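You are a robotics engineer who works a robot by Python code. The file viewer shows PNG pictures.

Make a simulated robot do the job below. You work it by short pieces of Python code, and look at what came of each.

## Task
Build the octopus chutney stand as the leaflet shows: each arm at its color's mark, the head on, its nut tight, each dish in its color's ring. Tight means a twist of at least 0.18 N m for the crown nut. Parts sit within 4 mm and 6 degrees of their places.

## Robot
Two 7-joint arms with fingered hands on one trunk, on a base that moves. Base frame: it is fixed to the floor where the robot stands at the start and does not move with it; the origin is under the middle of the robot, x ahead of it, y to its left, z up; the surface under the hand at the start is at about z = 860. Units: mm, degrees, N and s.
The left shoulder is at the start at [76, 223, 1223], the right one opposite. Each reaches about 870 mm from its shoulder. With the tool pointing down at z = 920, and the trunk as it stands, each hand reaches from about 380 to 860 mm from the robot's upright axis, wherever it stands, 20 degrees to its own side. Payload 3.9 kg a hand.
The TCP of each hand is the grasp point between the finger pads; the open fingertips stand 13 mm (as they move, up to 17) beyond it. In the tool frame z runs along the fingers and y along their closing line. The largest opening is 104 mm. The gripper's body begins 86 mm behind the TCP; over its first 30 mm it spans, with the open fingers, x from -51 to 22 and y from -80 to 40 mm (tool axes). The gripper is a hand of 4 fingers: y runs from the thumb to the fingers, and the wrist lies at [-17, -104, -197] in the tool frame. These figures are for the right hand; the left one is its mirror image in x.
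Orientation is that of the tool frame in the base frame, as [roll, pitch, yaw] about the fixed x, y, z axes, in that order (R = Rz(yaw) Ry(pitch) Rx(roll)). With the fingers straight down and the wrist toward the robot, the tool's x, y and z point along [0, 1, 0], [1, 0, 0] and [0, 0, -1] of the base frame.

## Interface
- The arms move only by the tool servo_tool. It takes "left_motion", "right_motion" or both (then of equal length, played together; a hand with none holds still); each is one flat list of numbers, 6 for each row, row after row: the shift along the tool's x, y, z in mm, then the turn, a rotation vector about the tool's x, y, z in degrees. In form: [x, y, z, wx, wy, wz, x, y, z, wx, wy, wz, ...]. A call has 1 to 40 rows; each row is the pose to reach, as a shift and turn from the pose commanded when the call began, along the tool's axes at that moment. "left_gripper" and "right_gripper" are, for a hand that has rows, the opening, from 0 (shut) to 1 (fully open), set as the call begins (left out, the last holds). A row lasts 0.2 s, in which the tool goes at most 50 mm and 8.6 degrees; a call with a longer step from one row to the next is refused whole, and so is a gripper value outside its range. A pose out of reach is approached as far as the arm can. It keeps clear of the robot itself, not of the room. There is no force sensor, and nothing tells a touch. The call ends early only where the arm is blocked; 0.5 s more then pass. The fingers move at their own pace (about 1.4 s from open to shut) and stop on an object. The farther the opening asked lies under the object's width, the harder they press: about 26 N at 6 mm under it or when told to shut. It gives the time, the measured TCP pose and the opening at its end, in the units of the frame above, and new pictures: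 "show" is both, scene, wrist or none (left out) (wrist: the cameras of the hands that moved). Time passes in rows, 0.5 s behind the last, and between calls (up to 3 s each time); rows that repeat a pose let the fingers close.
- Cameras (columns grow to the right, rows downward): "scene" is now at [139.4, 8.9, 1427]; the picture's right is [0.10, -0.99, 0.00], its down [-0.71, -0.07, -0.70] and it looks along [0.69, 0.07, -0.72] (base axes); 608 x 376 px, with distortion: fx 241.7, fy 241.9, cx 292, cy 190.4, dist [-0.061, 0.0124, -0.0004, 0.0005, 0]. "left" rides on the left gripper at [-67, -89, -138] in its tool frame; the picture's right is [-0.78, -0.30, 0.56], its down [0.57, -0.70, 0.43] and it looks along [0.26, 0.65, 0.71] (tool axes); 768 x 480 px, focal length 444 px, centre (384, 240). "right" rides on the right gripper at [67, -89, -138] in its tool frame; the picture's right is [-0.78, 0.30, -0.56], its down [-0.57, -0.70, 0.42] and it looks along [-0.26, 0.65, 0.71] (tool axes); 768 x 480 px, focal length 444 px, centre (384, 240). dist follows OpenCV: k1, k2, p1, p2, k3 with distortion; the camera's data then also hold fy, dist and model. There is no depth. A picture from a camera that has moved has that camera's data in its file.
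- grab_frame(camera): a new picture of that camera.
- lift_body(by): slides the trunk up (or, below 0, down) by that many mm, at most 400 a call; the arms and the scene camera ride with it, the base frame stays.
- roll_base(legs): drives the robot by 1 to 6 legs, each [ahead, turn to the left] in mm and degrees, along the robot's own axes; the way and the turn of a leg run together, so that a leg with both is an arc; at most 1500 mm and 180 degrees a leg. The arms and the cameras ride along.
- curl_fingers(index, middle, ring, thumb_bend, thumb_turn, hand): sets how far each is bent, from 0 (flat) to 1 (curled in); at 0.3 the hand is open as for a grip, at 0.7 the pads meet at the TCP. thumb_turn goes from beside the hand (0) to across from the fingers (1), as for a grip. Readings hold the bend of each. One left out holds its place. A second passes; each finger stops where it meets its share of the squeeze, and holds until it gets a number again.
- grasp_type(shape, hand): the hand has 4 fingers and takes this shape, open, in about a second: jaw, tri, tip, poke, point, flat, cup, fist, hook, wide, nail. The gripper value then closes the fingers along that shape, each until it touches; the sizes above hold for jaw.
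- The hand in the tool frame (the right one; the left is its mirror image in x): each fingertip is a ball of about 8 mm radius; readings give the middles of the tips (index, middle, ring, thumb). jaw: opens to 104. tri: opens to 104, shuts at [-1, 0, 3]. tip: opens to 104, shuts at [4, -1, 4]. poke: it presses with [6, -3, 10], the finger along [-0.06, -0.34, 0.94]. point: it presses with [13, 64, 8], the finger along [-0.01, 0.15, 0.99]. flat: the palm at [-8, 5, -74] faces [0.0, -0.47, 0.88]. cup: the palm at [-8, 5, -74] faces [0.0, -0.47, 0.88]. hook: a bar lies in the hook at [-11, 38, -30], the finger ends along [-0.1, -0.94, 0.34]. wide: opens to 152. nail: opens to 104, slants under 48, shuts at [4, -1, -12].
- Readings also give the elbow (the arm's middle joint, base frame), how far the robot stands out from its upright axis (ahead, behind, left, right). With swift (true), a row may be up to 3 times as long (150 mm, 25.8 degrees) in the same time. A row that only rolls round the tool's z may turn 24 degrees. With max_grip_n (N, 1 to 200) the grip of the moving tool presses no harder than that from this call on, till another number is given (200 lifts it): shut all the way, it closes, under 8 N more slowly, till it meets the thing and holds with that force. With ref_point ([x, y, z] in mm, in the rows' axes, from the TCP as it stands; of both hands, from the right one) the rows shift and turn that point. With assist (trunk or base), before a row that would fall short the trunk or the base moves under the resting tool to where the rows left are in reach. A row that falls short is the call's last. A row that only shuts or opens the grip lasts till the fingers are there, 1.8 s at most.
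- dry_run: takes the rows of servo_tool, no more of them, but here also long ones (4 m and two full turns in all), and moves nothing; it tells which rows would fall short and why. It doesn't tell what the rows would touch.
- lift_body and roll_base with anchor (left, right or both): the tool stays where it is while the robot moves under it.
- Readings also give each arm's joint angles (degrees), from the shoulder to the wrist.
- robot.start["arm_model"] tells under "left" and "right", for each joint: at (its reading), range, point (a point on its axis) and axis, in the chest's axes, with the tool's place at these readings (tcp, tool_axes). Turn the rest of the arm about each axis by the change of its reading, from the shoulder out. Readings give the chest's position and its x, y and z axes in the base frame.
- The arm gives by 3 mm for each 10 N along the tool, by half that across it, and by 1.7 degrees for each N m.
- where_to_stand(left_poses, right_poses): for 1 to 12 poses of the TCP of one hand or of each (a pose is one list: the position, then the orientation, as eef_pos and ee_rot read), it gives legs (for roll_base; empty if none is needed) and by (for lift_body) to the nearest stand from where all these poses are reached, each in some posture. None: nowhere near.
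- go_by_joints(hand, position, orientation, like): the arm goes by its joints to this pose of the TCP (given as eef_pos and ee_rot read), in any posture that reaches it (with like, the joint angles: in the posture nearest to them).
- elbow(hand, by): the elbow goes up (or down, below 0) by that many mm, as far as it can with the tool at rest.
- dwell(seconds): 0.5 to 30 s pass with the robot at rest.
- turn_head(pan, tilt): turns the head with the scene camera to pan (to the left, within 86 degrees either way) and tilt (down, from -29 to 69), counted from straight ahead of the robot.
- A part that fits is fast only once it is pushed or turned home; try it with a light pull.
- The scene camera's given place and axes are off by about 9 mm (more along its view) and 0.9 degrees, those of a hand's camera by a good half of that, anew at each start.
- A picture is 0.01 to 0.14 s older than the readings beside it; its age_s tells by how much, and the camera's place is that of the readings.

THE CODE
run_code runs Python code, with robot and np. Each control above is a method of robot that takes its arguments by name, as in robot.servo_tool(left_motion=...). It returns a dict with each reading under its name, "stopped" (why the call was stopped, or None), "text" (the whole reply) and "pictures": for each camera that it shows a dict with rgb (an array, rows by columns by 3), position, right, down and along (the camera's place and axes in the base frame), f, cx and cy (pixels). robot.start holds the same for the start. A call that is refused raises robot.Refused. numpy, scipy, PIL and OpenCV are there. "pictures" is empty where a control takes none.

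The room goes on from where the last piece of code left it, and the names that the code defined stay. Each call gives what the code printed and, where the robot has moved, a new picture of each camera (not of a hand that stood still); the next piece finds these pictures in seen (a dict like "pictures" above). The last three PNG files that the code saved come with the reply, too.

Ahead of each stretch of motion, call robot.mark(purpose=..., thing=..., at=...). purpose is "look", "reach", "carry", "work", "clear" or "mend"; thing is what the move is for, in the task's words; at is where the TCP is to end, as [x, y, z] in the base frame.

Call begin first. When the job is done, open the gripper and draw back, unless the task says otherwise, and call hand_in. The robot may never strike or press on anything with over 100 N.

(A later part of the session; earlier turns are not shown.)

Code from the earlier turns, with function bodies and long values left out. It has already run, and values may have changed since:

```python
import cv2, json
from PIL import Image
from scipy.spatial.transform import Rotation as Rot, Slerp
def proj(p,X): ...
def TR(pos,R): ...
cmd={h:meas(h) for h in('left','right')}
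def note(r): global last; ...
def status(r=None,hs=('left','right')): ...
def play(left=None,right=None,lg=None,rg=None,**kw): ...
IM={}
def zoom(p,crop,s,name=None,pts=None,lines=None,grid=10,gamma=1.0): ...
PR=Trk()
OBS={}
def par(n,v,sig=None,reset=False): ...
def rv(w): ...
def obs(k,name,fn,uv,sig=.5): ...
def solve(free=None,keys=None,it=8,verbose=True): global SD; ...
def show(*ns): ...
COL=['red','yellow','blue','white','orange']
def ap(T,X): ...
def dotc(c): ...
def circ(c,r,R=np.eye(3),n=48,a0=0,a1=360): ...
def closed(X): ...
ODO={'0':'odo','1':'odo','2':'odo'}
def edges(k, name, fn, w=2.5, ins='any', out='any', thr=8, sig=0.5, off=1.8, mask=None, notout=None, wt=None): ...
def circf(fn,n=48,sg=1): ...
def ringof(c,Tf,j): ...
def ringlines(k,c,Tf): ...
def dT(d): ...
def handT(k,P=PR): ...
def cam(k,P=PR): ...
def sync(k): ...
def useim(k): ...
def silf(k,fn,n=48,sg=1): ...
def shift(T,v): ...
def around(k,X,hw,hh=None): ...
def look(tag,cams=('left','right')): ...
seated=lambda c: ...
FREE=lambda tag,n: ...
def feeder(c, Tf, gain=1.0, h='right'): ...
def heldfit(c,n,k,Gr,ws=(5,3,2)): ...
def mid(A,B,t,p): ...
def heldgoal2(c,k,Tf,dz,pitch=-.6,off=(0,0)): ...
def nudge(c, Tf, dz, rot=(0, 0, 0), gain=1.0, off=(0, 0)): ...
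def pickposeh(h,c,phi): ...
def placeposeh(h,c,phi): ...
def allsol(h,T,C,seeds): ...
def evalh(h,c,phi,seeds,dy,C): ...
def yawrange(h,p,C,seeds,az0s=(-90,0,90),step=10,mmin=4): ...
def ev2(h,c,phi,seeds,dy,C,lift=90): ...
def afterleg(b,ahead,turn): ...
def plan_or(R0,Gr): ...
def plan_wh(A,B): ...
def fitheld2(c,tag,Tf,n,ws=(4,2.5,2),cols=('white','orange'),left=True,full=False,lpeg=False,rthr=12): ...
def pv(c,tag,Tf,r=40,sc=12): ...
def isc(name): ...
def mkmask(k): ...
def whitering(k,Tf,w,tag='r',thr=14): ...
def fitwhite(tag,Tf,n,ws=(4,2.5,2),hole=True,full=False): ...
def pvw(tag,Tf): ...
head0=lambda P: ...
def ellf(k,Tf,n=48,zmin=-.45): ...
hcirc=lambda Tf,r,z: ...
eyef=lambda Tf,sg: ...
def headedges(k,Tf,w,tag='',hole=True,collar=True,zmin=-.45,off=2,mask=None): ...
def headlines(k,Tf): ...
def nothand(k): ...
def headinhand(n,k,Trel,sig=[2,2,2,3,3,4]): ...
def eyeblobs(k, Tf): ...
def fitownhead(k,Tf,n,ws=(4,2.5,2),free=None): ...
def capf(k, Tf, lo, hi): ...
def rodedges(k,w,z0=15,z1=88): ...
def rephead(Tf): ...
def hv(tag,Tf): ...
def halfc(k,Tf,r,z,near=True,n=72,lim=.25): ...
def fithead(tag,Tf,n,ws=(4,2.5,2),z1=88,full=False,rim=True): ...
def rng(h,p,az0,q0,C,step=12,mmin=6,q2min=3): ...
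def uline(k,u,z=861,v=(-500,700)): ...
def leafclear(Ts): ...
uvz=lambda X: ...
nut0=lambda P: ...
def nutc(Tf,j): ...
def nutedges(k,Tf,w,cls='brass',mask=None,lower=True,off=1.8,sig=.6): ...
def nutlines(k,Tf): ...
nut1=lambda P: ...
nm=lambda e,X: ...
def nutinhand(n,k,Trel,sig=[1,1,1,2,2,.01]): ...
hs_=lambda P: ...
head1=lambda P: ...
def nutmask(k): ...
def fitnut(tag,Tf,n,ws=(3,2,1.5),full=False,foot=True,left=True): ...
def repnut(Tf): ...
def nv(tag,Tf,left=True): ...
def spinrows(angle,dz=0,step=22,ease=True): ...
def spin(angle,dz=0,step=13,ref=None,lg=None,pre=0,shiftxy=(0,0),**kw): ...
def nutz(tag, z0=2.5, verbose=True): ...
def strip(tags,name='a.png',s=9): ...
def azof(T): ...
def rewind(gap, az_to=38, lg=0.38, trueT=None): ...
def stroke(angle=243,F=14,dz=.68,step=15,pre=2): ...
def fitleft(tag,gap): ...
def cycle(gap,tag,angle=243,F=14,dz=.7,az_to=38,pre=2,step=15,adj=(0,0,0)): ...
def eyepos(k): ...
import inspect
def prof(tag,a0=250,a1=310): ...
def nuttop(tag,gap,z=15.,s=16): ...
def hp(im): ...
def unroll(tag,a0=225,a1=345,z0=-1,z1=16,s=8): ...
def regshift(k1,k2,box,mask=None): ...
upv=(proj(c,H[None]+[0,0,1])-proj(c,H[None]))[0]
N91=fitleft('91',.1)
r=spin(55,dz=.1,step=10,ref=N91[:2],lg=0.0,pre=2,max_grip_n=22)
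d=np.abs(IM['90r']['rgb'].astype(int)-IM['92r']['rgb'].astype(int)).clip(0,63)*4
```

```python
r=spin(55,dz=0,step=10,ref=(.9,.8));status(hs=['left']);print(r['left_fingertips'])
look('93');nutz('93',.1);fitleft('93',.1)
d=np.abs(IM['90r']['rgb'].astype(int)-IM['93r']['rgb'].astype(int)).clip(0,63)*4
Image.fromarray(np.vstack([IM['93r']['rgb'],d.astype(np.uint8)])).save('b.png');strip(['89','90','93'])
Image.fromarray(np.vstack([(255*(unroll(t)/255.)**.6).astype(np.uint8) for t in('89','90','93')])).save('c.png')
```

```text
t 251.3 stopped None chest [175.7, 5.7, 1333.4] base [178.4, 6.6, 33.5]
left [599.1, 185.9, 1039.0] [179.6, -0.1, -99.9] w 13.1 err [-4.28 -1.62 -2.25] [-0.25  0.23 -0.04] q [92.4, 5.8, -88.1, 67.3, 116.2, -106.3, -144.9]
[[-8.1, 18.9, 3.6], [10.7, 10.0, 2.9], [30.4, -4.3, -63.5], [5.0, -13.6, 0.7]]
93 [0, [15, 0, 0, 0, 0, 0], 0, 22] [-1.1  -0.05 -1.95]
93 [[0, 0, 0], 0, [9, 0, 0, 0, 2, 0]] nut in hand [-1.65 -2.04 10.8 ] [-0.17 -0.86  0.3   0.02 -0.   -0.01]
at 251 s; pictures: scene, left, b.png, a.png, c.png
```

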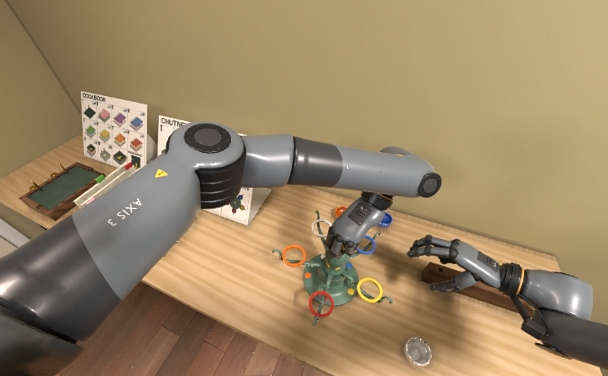

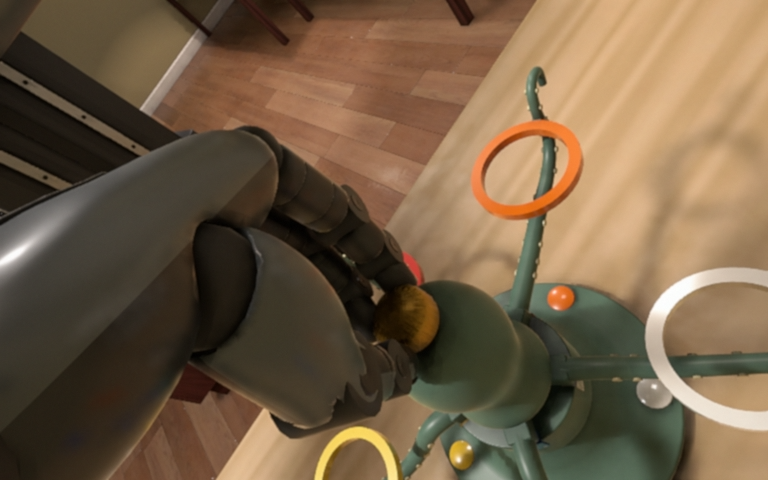

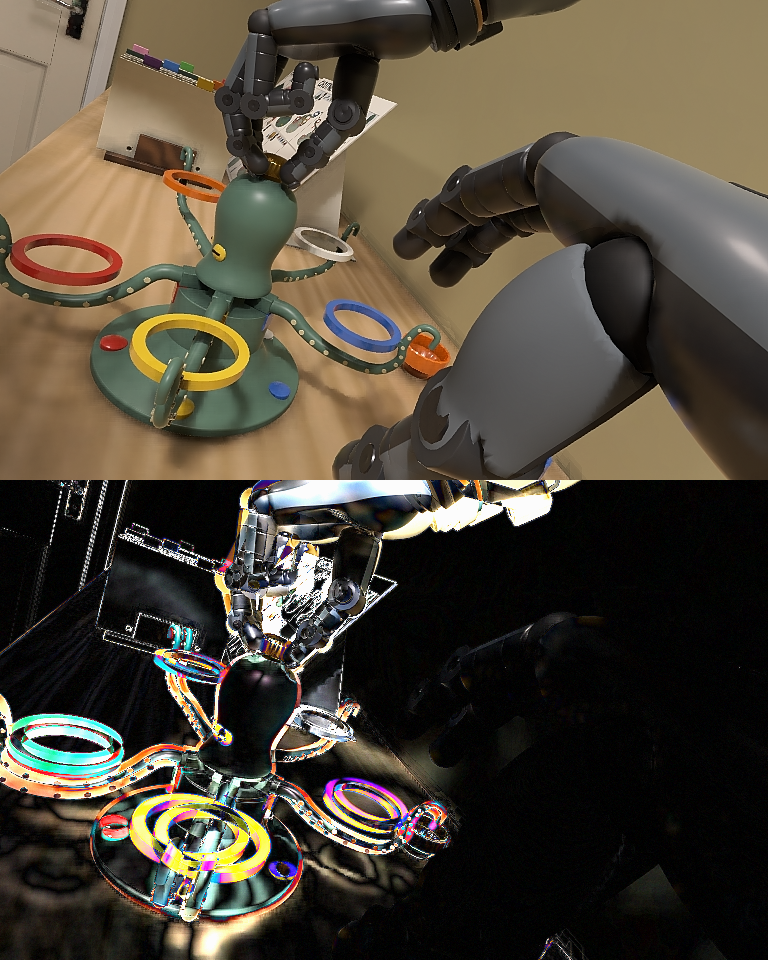

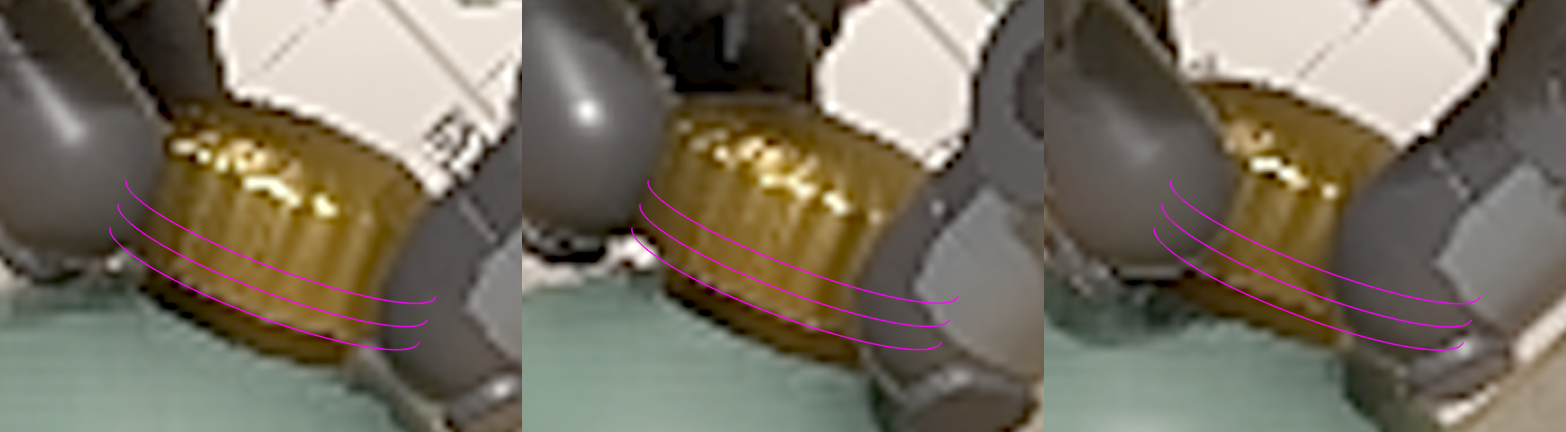

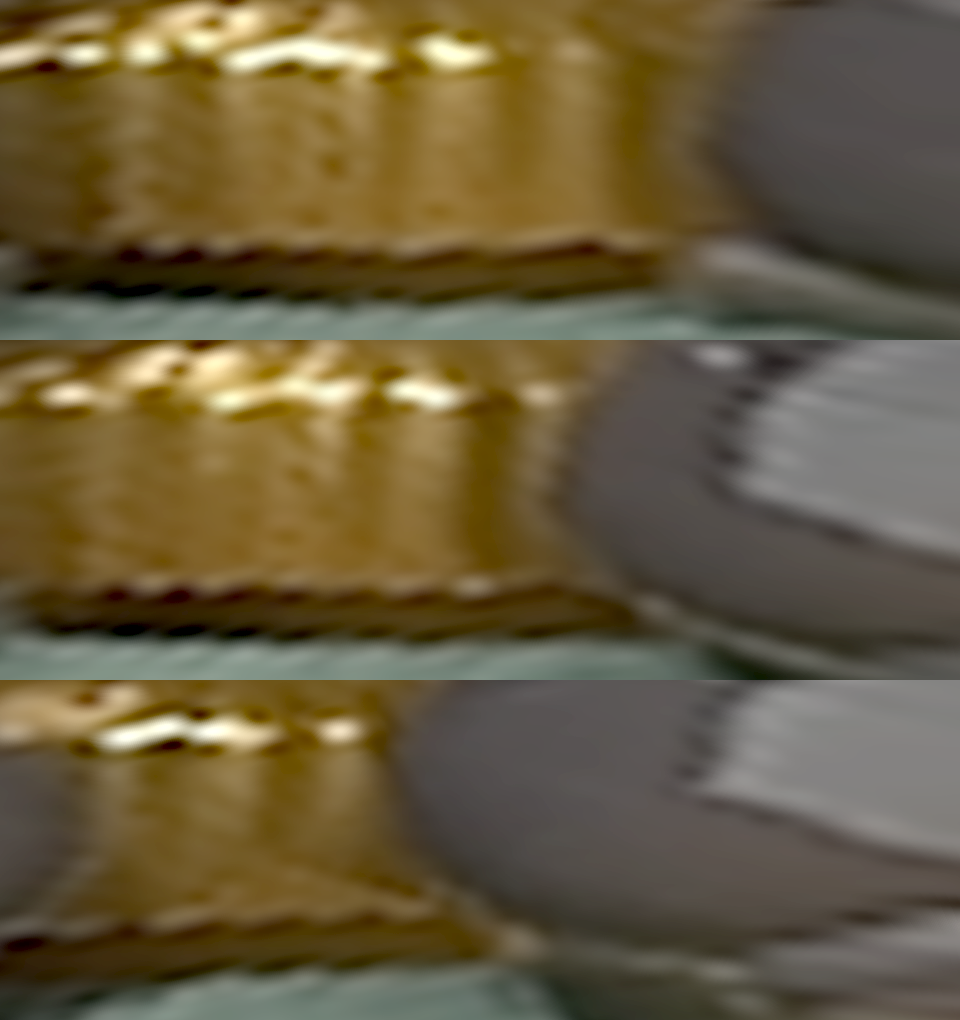

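```python
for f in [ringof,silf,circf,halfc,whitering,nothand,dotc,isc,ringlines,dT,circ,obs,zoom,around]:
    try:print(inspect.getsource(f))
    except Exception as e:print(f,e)
print({k:v.round(2) for k,v in PR.items() if not k.startswith(('e_','nz'))});print(ODO)
```

```text
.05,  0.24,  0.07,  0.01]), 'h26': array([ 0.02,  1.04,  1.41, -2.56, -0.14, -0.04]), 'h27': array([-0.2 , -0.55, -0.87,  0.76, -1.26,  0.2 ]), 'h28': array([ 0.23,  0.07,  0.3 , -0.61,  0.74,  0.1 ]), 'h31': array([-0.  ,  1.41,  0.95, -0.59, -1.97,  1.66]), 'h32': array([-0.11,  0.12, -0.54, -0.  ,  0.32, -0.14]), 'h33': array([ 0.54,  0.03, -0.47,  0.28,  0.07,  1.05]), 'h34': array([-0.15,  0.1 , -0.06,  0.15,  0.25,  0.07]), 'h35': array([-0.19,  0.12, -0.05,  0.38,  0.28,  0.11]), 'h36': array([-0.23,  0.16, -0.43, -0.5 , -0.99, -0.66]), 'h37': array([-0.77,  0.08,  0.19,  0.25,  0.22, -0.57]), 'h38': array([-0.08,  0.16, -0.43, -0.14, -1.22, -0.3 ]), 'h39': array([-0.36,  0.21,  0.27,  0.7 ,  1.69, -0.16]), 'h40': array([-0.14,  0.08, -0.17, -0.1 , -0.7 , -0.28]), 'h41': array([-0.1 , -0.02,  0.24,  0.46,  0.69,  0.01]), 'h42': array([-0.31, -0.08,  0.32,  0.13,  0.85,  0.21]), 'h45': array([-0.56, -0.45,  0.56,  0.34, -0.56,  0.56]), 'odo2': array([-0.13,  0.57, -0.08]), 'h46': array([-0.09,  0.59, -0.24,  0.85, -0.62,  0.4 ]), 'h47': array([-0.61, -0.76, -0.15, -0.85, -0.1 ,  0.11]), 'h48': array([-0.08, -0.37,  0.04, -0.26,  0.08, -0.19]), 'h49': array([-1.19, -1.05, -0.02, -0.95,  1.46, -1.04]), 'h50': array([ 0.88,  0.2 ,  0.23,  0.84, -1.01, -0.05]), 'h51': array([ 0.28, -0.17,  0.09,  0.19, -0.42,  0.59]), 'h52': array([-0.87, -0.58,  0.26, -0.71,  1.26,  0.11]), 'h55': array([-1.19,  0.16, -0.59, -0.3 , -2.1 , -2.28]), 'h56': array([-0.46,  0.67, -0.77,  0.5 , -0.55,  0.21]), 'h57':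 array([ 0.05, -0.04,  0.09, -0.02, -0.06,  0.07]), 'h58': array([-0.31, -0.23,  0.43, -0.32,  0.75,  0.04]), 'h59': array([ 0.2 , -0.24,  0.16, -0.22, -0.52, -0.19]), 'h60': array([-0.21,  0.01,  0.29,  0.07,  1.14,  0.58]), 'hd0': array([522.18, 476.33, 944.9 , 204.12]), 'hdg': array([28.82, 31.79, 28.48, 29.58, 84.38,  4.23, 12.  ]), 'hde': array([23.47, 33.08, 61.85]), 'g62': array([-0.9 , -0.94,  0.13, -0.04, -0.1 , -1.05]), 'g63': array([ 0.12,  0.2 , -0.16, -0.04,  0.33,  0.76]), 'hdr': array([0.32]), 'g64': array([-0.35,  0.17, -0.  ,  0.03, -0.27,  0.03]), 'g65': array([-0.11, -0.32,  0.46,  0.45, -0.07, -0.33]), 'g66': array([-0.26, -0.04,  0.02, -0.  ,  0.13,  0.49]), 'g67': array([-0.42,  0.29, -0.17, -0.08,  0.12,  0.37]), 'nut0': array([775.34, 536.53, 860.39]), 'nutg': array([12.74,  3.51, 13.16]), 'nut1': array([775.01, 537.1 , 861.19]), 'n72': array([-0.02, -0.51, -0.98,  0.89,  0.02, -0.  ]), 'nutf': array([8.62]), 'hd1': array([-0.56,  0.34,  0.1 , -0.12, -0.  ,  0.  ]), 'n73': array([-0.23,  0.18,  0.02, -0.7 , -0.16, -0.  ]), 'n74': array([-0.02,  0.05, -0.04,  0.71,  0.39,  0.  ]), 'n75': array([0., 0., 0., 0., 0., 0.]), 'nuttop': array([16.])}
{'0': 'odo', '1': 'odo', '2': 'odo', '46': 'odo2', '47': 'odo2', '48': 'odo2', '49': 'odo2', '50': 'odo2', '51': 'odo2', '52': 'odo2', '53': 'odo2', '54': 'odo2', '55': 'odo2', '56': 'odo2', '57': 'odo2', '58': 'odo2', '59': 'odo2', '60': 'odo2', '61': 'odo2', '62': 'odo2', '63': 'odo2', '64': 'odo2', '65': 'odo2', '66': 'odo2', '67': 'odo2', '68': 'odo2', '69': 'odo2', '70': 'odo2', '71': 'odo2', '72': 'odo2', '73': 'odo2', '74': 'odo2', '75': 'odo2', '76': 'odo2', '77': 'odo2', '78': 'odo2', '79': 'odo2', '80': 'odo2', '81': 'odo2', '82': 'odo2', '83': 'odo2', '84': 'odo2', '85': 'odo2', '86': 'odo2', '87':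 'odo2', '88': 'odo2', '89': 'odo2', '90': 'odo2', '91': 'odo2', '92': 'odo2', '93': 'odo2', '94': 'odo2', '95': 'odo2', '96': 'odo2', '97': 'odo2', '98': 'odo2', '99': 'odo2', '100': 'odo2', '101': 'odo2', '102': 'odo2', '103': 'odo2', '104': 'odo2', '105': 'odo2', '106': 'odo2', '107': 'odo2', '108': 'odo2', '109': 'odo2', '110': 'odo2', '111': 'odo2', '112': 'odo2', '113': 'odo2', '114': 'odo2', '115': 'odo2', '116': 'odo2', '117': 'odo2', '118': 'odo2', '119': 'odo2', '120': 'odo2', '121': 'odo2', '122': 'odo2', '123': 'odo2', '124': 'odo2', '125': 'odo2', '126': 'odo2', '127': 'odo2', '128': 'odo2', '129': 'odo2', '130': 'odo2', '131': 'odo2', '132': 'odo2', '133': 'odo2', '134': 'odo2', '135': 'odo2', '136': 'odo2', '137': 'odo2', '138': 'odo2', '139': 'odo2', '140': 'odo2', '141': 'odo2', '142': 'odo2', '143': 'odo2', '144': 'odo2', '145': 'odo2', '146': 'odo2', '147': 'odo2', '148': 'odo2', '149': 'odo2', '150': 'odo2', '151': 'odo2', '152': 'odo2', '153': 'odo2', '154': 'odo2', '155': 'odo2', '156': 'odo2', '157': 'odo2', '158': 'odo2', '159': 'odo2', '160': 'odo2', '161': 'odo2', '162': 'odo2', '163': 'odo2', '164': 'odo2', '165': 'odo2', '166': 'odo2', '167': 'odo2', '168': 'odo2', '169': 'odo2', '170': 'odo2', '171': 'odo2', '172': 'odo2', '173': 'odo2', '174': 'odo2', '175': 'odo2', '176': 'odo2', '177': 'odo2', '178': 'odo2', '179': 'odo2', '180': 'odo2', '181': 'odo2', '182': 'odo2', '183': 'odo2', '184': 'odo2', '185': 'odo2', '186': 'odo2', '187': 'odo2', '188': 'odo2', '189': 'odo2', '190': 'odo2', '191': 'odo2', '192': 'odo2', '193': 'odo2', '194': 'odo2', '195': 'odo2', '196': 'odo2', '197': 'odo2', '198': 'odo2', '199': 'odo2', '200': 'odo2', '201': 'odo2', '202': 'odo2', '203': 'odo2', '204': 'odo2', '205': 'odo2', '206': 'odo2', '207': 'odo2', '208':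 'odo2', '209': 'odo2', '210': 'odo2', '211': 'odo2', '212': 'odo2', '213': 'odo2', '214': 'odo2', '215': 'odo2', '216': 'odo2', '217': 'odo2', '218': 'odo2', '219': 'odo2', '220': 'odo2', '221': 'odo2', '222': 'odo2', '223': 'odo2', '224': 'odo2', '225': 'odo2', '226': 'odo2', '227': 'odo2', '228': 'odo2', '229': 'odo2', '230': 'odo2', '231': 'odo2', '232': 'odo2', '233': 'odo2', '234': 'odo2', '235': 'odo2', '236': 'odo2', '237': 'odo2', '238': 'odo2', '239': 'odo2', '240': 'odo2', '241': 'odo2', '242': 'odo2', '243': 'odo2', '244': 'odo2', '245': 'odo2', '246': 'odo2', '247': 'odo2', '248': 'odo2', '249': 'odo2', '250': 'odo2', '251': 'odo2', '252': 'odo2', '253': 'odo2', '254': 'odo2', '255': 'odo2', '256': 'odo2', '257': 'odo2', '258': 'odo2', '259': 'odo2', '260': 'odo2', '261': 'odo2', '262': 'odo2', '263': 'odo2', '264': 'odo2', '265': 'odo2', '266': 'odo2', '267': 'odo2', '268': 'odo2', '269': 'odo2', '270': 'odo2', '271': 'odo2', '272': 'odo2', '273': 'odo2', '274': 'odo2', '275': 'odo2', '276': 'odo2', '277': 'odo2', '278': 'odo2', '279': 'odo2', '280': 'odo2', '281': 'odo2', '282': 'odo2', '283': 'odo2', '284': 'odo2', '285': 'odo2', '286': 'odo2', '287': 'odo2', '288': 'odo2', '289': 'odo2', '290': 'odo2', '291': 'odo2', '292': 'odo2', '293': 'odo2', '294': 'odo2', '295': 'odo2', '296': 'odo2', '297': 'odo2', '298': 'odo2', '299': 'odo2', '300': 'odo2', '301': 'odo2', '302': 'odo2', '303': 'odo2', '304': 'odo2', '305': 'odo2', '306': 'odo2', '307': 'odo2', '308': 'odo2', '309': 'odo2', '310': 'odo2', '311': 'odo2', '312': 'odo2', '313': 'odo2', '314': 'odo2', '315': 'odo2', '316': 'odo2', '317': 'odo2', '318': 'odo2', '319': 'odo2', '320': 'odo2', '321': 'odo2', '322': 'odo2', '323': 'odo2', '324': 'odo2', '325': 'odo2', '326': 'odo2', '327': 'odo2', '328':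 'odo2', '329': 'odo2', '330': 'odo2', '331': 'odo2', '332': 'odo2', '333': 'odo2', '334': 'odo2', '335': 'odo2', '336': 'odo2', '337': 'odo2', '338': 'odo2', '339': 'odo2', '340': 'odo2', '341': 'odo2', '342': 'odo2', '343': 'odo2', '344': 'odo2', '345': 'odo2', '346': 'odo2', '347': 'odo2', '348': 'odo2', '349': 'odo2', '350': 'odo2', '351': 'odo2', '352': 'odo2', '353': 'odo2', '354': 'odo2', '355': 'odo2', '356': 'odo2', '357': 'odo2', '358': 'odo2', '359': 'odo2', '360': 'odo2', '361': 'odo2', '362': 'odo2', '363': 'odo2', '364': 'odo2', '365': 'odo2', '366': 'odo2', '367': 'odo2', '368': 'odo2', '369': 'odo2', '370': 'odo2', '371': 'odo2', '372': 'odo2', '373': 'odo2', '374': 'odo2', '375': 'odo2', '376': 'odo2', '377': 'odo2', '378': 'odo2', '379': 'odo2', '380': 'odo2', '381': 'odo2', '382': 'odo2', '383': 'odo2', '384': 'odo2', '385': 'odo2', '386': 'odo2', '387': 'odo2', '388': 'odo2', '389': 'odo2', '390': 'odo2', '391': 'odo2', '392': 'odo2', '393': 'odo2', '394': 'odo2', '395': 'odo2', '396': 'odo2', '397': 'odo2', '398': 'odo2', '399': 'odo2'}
at 251 s; pictures: none, as the robot has not moved
```

```python
HUB0=np.r_[PR['hub'][:2],861.]
def ST(n):
    return (lambda P:TR(HUB0,np.eye(3))) if n is None else (lambda P:TR(HUB0,np.eye(3))@dT(P[n]))
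for c in COL:
    p=ringof(c,seated(c),0)(PR)[0]-HUB0;par('R_'+c,[*p,0,0],[2,2,3,2,2],reset=True)
def RTf(c,n):return lambda P:ST(n)(P)@TR(P['R_'+c][:3],rv([*P['R_'+c][3:],0]))
def ring2(c,n,j):
    def f(P):
        T=RTf(c,n)(P);return T[:3,3],P['ringg'][j],T[:3,:3],P['ringg'][2]
    return f
def moved(n,X):return lambda P:ap(ST(n)(P),X(P)-HUB0)[0]
def standedges(k,n,w,cols=COL,dots=True,inner=True):
    o=[];m=nothand(k)
    for c in cols:
        for j in((0,1) if inner else (0,)):
            if c=='white':o.append(edges(k,'Rr%d'%j+c,silf(k,ring2(c,n,j),48,1-2*j),w,sig=1.,thr=14,mask=m))
            else:o.append(edges(k,'Rr%d'%j+c,silf(k,ring2(c,n,j),48,1-2*j),w,ins=c,notout=c,sig=.6,off=1.5))
    if dots:
        o+=[edges(k,'dot'+c,circf((lambda c:lambda P:(moved(n,dotc(c))(P),P['dotr'][0],np.eye(3)))(c),12),w,ins=c,out='green',sig=1.2) for c in COL]
        o.append(edges(k,'hubrim',circf(lambda P:(moved(n,lambda P:P['hub'][:3])(P),P['hubg'][2],ST(n)(P)[:3,:3]),60),w,ins='green',sig=1.2))
        hf=lambda P:ST(n)(P)@TR(-HUB0,np.eye(3))@head1(P)
        o.append(edges(k,'hell',ellf(k,hf,zmin=-.1),w,ins='green',notout='green',sig=.7,off=2,mask=m))
    return o
def standlines(k,n):
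    c_=cam(k);o=[]
    for c in COL:
        for j in(0,1):
            cc,r,R,th=ring2(c,n,j)(PR);o+=[proj(c_,closed(circ(cc,r,R)))]
        o.append(proj(c_,closed(circ(moved(n,dotc(c))(PR),9))))
    o.append(proj(c_,closed(circ(moved(n,lambda P:P['hub'][:3])(PR),PR['hubg'][2]))))
    return o
ks=[t+h for t in('89','90','91','92') for h in'lr']
for k in ks:useim(k)
for w in(4,3,2):
    o=[standedges(k,None,w) for k in ks]
    solve(free=['R_'+c for c in COL]+['e_'+k for k in ks],it=3,verbose=w==2)
print(o);show(*['R_'+c for c in COL])
for k in list(OBS):
    if k[0] in('93l','93r'):OBS.pop(k)
PR['e_93l'][:]=0;PR['e_93r'][:]=0
print(regshift('92r','93r',(10,10,130,200)),regshift('92r','93r',(130,60,220,140)))
par('S93',[-4,4,0,0,0,-8],[20,20,.5,1,1,20],reset=True)
zoom(IM['93r'],(0,140,470,460),3,'a.png',lines=standlines('93r','S93'),grid=0);zoom(IM['93l'],(280,50,768,480),2.5,'b.png',lines=standlines('93l','S93'),grid=0);
```

```text
worst [(('92l', 'nut_s'), 2.3), (('90l', 'nut_s'), 1.9), (('92r', 'nut_b'), 1.4), (('91l', 'Rr1orange'), 1.4), (('91r', 'Rr0orange'), 1.4), (('91l', 'nut_t'), 1.3), (('89l', 'Rr1orange'), 1.3), (('91l', 'hell'), 1.3)]
[[0, 0, 0, 0, 0, 0, 25, 17, 28, 25, 0, 3, 0, 2, 0, 20, 2], [26, 25, 28, 20, 26, 24, 11, 13, 12, 5, 9, 2, 7, 0, 0, 23, 13], [0, 0, 0, 0, 9, 2, 31, 24, 25, 23, 0, 0, 0, 2, 0, 20, 0], [26, 25, 28, 20, 27, 25, 17, 13, 14, 4, 10, 2, 7, 0, 0, 23, 10], [3, 2, 15, 10, 0, 0, 0, 0, 14, 10, 2, 0, 0, 0, 0, 27, 7], [26, 25, 28, 21, 27, 24, 20, 15, 15, 2, 9, 2, 8, 0, 0, 24, 7], [22, 12, 0, 0, 0, 0, 0, 0, 27, 22, 4, 0, 0, 0, 2, 19, 3], [26, 24, 28, 19, 27, 24, 13, 19, 13, 6, 9, 2, 7, 0, 0, 23, 13]]
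R_red [-98.71 -38.93  75.25   0.13   0.05] +- [0.09 0.14 0.11 0.11 0.13]
R_yellow [   6.49 -106.41   86.38    0.09    0.01] +- [0.1  0.17 0.13 0.11 0.13]
R_blue [102.98 -27.24  97.23   0.25   0.07] +- [0.11 0.18 0.13 0.13 0.15]
R_white [ 56.89  89.86 108.22  -0.31   0.03] +- [0.11 0.14 0.16 0.26 0.3 ]
R_orange [-67.5   81.85 119.34   0.1    0.01] +- [0.09 0.09 0.11 0.15 0.15]
[0.67 0.38] [0.02 0.98]
at 251 s; pictures: a.png, b.png
```

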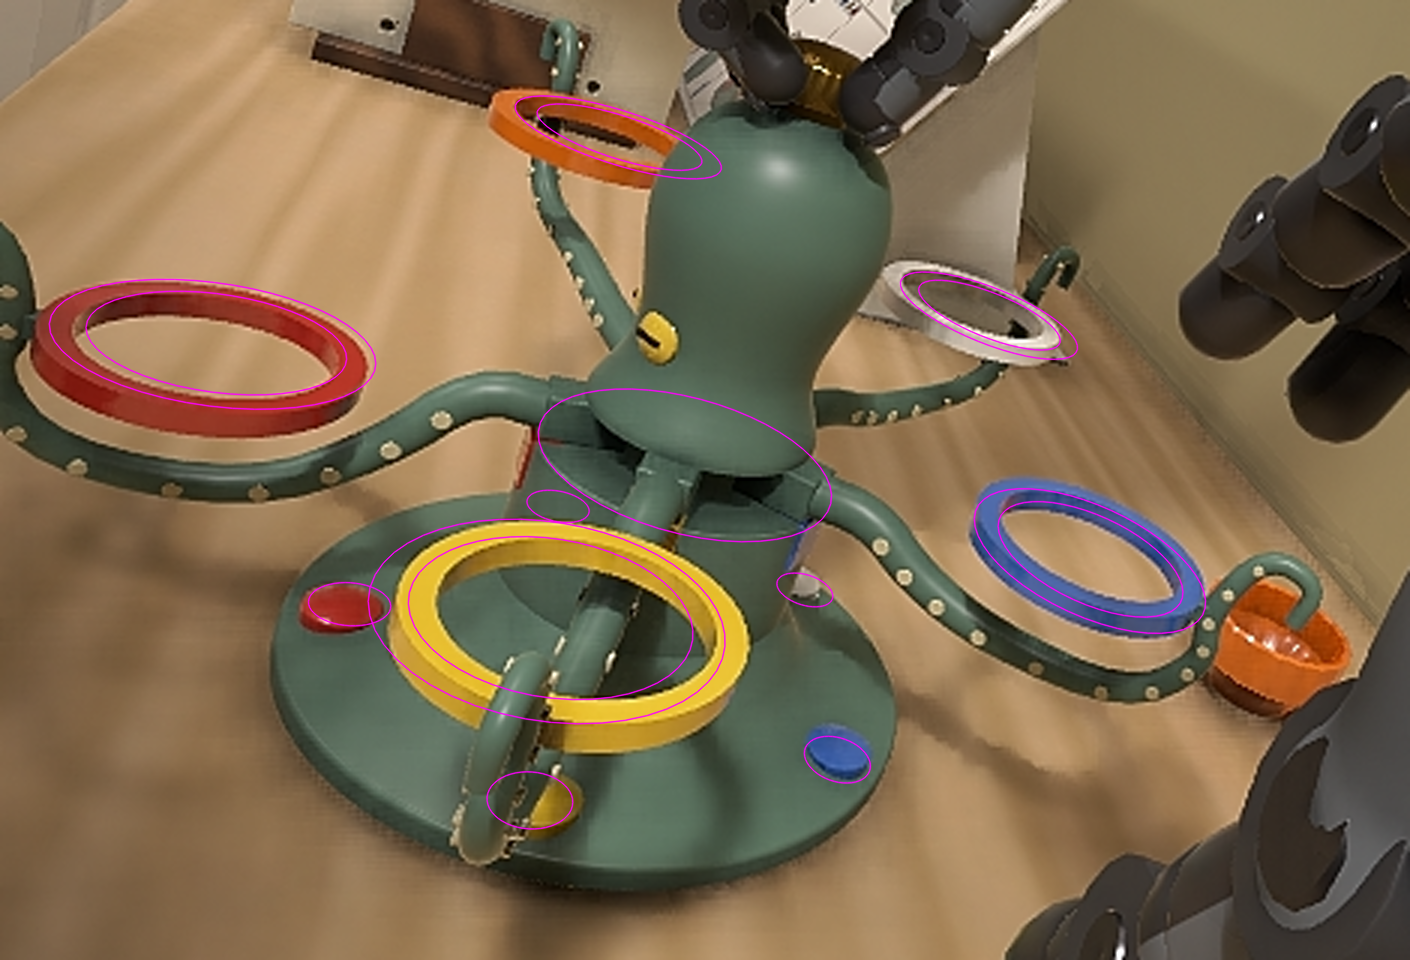

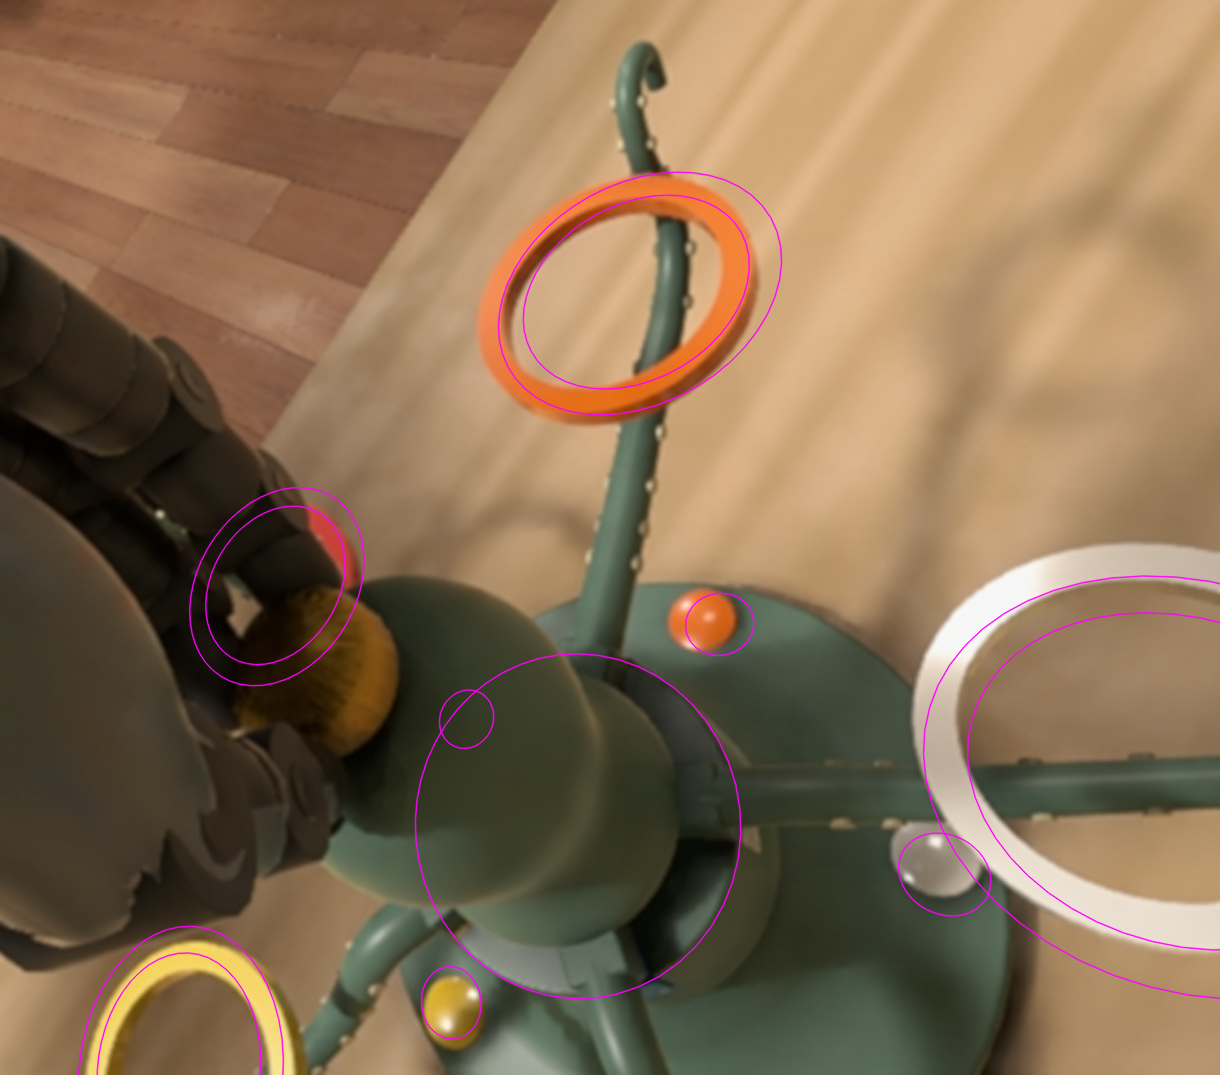

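```python
PR['S93'][:]=[-3,5,0,0,0,-5]
for w in(8,6,4,3,2,2):
    o=[standedges(k,'S93',w,dots=w<5,inner=w<5) for k in('93l','93r')]
    solve(free=['S93']+(['e_93l','e_93r'] if w<5 else []),it=3,verbose=w==2)
print(o);show('S93','e_93l','e_93r');print(handT('93l')[:3,3],handT('92l')[:3,3],cmd['left'][:3,3])
zoom(IM['93r'],(0,140,470,460),3,'a.png',lines=standlines('93r','S93'),grid=0);
```

```text
worst [(('93r', 'Rr0orange'), 1.5), (('93l', 'Rr1red'), 1.3), (('93l', 'Rr1orange'), 1.1), (('93l', 'hell'), 1.0), (('93r', 'hell'), 0.9), (('93l', 'hubrim'), 0.7), (('93r', 'Rr0white'), 0.7), (('93r', 'hubrim'), 0.7)]
worst [(('93r', 'Rr0orange'), 1.5), (('93l', 'Rr1red'), 1.2), (('93l', 'Rr1orange'), 1.1), (('93l', 'hell'), 1.0), (('93r', 'hell'), 0.9), (('93l', 'hubrim'), 0.7), (('93r', 'Rr0white'), 0.7), (('93r', 'hubrim'), 0.7)]
[[3, 6, 0, 0, 0, 0, 25, 15, 29, 23, 0, 4, 0, 2, 0, 14, 3], [27, 24, 27, 21, 27, 23, 21, 23, 5, 6, 8, 3, 8, 0, 0, 20, 11]]
S93 [-5.4   3.87 -0.22 -0.31  0.13 -5.01] +- [0.54 0.53 0.35 0.09 0.09 0.08]
e_93l [-0.47  0.07 -0.79 -0.01 -0.04 -0.09] +- [0.48 0.48 0.4  0.09 0.09 0.08]
e_93r [-0.12 -0.62  0.04  0.05 -0.08  0.06] +- [0.48 0.46 0.44 0.08 0.09 0.08]
[ 599.9   185.69 1039.41] [ 603.11  187.48 1039.43] [ 603.38  187.52 1041.25]
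at 251 s; pictures: a.png
```

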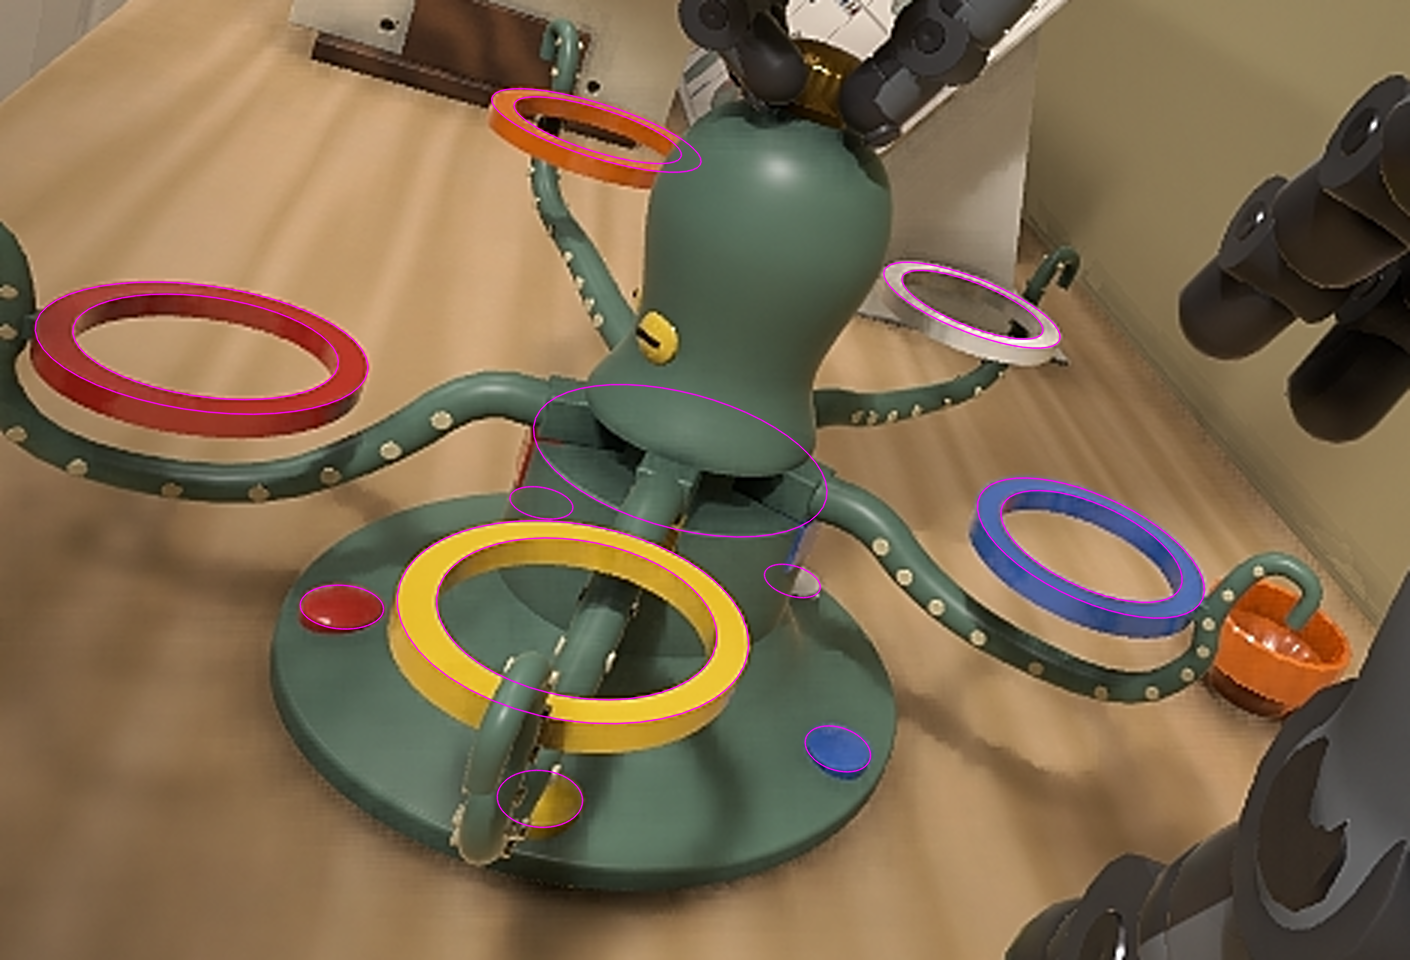

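```python
r=note(robot.servo_tool(left_motion=[0.]*18,left_gripper=.42));status()
look('94')
par('S94',PR['S93'].copy(),[20,20,.3,1,1,20],reset=True);useim('94l');useim('94r')
for w in(6,4,3,2):
    o=[standedges(k,'S94',w,dots=w<5,inner=w<5) for k in('94l','94r')]
    solve(free=['S94','e_94l','e_94r'],it=3,verbose=False)
print(o);show('S94','e_94l','e_94r');A,B=handT('93l'),handT('94l');print(B[:3,3]-A[:3,3],np.degrees(Rot.from_matrix(B[:3,:3]@A[:3,:3].T).as_rotvec()))
d=np.abs(IM['93r']['rgb'].astype(int)-IM['94r']['rgb'].astype(int)).clip(0,63)*4
Image.fromarray(np.vstack([IM['94r']['rgb'],d.astype(np.uint8)])).save('b.png')
```

```text
t 253.1 stopped None chest [175.9, 5.3, 1332.6] base [178.4, 6.7, 33.5]
left [602.9, 189.3, 1040.6] [179.9, 0.2, -99.9] w 44.0 err [-0.48  1.78 -0.65] [-0.01 -0.12 -0.04] q [92.5, 5.9, -88.1, 67.0, 116.0, -106.5, -145.2]
right [673.7, 8.3, 1025.3] [143.4, -15.9, 177.8] w 78.5 err [-1.7  0.2 -0.7] [-0.  -0.1 -0. ] q [21.0, 102.5, -76.1, 116.6, 32.7, 44.9, 39.7]
[[8, 5, 0, 0, 0, 0, 27, 16, 29, 25, 0, 2, 0, 2, 0, 18, 0], [27, 24, 27, 20, 27, 23, 20, 23, 5, 5, 6, 3, 8, 0, 0, 25, 18]]
S94 [-4.69  4.72 -0.39 -0.06 -0.07 -5.12] +- [0.54 0.53 0.26 0.09 0.09 0.08]
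e_94l [-0.19  0.58 -0.15 -0.02 -0.01  0.02] +- [0.47 0.48 0.32 0.09 0.09 0.08]
e_94r [-0.35  0.25 -0.79 -0.04  0.    0.01] +- [0.48 0.44 0.41 0.08 0.09 0.08]
[3.42 3.76 0.99] [ 0.21 -0.27 -0.17]
at 253 s; pictures: scene, left, b.png
```

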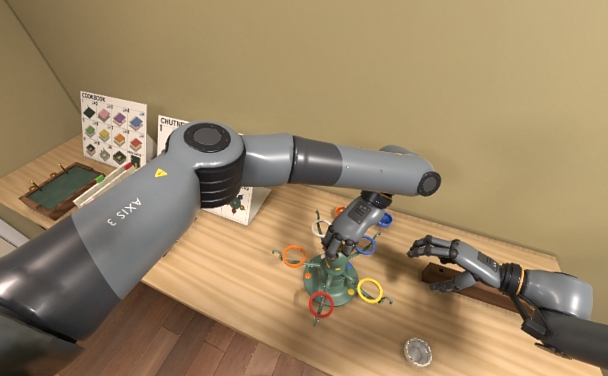

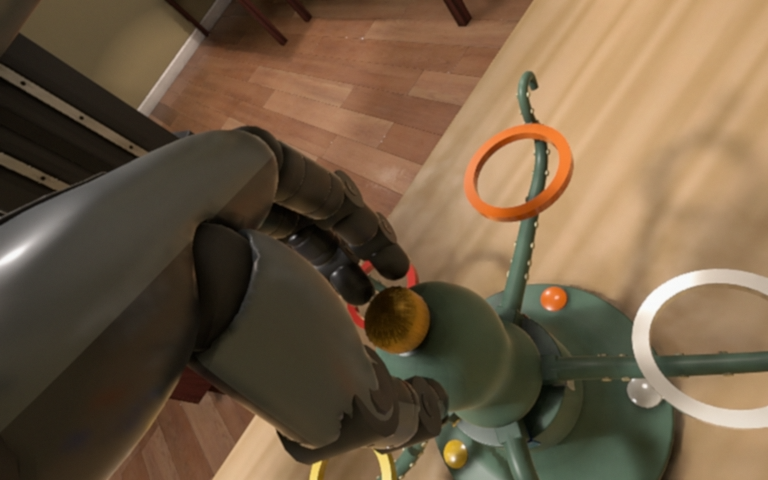

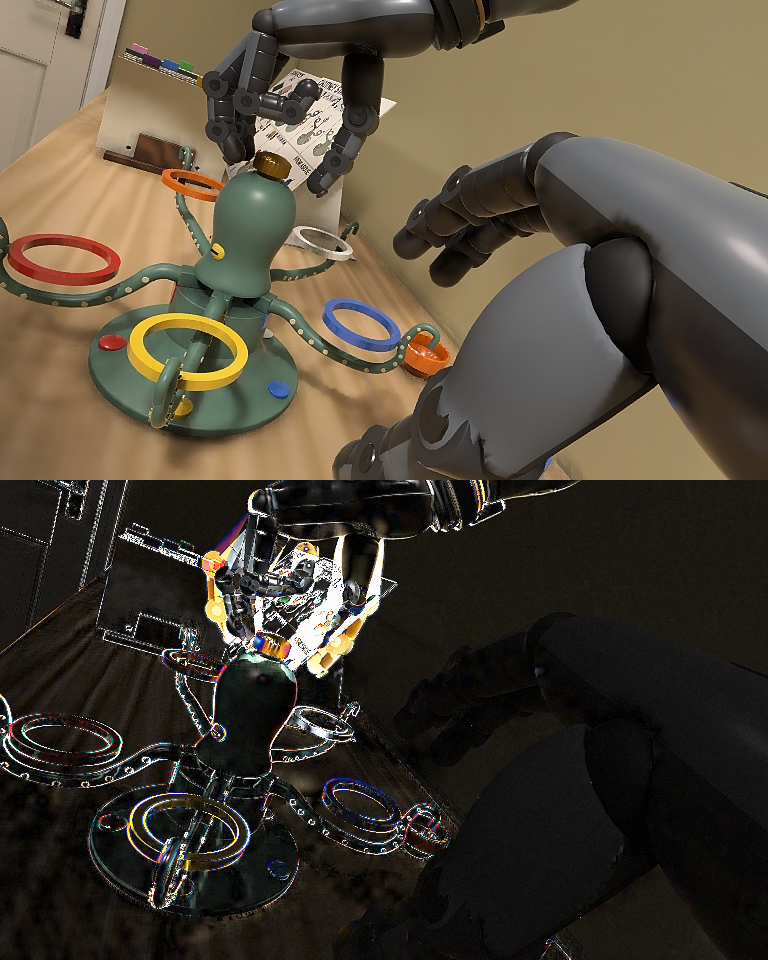

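```python
def unroll2(tag,n=None,a0=235,a1=345,z0=-1,z1=16,s=8):
    k=tag+'r';c=cam(k);T=ST(n)(PR);H=head1(PR)[:3,3]-HUB0;th=np.radians(np.arange(a0,a1,1/s));zs=np.arange(z1,z0,-.06)
    Th,Z=np.meshgrid(th,zs);P=np.stack([H[0]+12.7*np.cos(Th),H[1]+12.7*np.sin(Th),H[2]+Z],-1)
    q=proj(c,ap(T,P.reshape(-1,3))).reshape(*Th.shape,2).astype(np.float32)
    im=cv2.remap(IM[k]['rgb'],q[...,0],q[...,1],cv2.INTER_CUBIC);im=(255*(im/255.)**.6).astype(np.uint8)
    for a in range(240,a1,15):cv2.line(im,((a-a0)*s,0),((a-a0)*s,12),(255,0,255),1)
    return im
Image.fromarray(np.vstack([unroll2('89'),unroll2('90'),unroll2('93','S93'),unroll2('94','S94')])).save('c.png')
print(r['left_fingertips'],azof(cmd['left']))
```

```text
[[-8.6, 29.8, 4.1], [11.3, 30.6, 3.4], [30.1, -7.0, -54.5], [0.2, -30.3, 2.9]] 170.13585575596653
at 253 s; pictures: c.png
```

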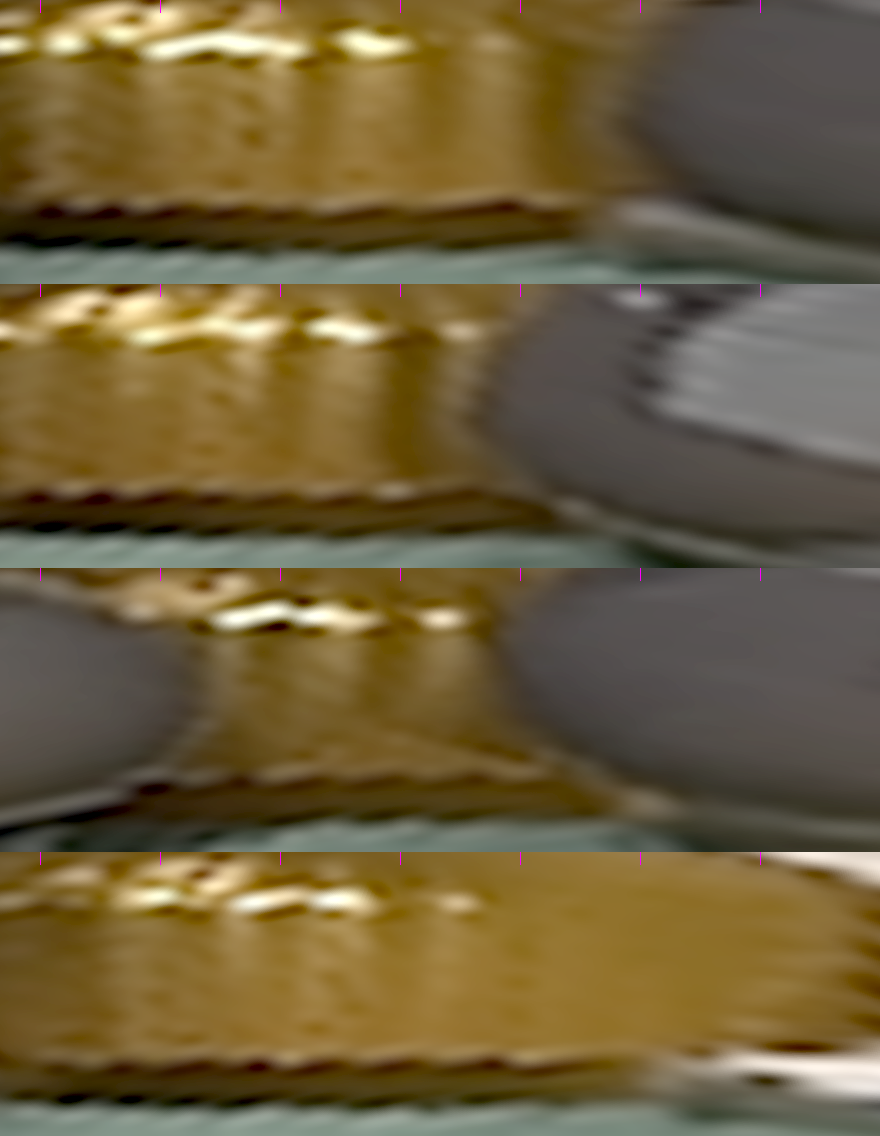

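```python
sync('94l')
NUT=ap(ST('S94')(PR),[0,0,166.4])[0];print(NUT)
T0=cmd['left'];want=np.r_[NUT[:2],1027.4+12.9];now=ap(T0,[2.0,.4,0])[0]
T1=shift(T0,want-now)
robot.mark(purpose='work',thing='crown nut',at=[float(x) for x in T1[:3,3]])
play(left=[T1,T1],lg=.38)
look('95');useim('95l');useim('95r')
def fitS(tag,n,cams='lr',freeS=True,ws=(4,3,2),cols=COL):
    ks=[tag+h for h in cams]
    for k in ks:useim(k)
    for w in ws:
        o=[standedges(k,n,w,cols=cols) for k in ks]
        solve(free=([n] if freeS else [])+['e_'+k for k in ks],it=3,verbose=False)
    return o
print(fitS('95','S94',freeS=False));print('nut in hand',ap(np.linalg.inv(handT('95l')),NUT));status(hs=['left'])
```

```text
sync left [-0.06  1.93 -0.85] [-0.02 -0.04 -0.18]
[ 598.12  191.41 1027.01]
[[0, 5, 0, 0, 0, 0, 30, 15, 29, 24, 0, 3, 0, 2, 0, 17, 0], [27, 24, 28, 19, 27, 24, 20, 23, 5, 4, 6, 3, 8, 0, 0, 21, 17]]
nut in hand [[ 1.38  0.66 12.99]]
t 254.0 stopped None chest [175.6, 6.0, 1332.4] base [178.4, 6.6, 33.5]
left [598.9, 192.0, 1039.2] [179.9, 0.2, -99.9] w 35.9 err [ 0.04 -1.31 -1.1 ] [ 0.02 -0.08  0.15] q [92.3, 7.3, -88.1, 69.1, 116.1, -106.1, -144.6]
at 254 s; pictures: scene, left
```

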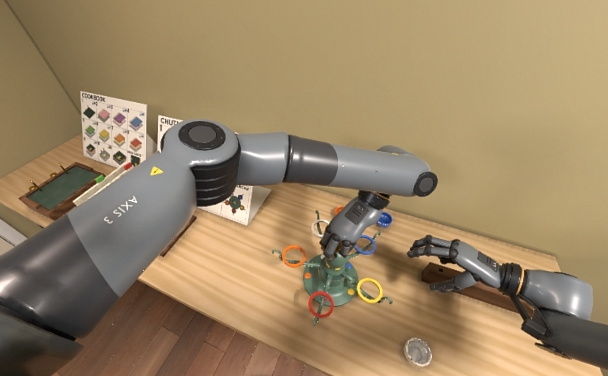

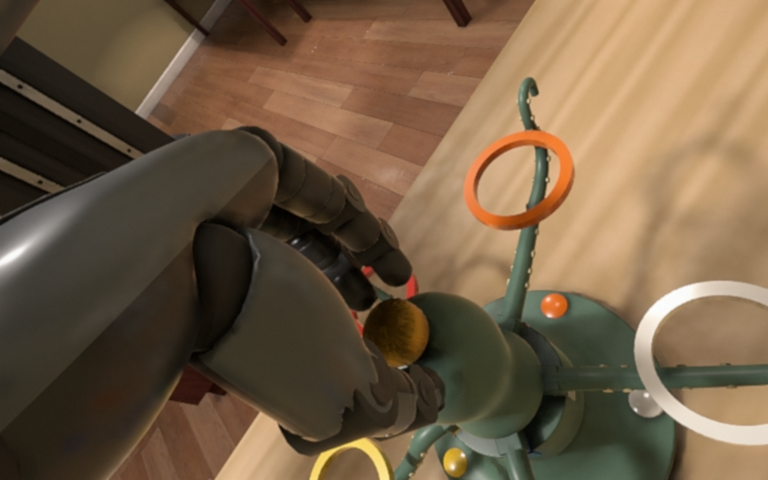

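```python
sync('95l');C95=cmd['left'].copy()
r=spin(7,dz=0,step=3,ref=(1.4,.6),lg=0.0,pre=3,max_grip_n=22);status(hs=['left']);print(r['left_fingertips'])
def twistcheck(tag):
    look(tag);n='S'+tag;par(n,PR['S94'].copy(),[2,2,.2,.3,.3,2],reset=True);fitS(tag,n);show(n)
    A=np.linalg.inv(ST(n)(PR))@handT(tag+'l');B=np.linalg.inv(ST('S94')(PR))@cmd['left']
    print('hand-cmd (stand frame)',(A[:3,3]-B[:3,3]).round(2),np.degrees(Rot.from_matrix(A[:3,:3]@B[:3,:3].T).as_rotvec()).round(3))
    print('nut in hand',ap(np.linalg.inv(A),[0,0,166.4]).round(2))
twistcheck('96')
Image.fromarray(np.vstack([unroll2('94','S94'),unroll2('95','S94'),unroll2('96','S96')])).save('c.png')
```

```text
sync left [ 0.19 -0.71 -0.3 ] [0.04 0.03 0.01]
t 257.0 stopped None chest [175.6, 5.3, 1330.0] base [178.4, 6.6, 33.5]
left [599.1, 192.6, 1039.2] [179.9, 0.0, -106.8] w 15.0 err [-0.1   0.11 -0.8 ] [-0.2  -0.07  0.23] q [94.0, 7.0, -89.7, 70.9, 114.9, -106.2, -149.8]
[[-8.6, 15.5, 4.2], [11.8, 15.2, 4.3], [30.2, -4.6, -63.1], [-1.7, -17.1, 3.0]]
S96 [-4.87  4.18 -0.4  -0.04 -0.03 -5.04] +- [0.52 0.51 0.19 0.09 0.09 0.08]
hand-cmd (stand frame) [ 0.47  0.13 -0.47] [-0.15 -0.13  0.01]
nut in hand [[ 1.59  1.14 12.52]]
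at 257 s; pictures: scene, left, c.png
```

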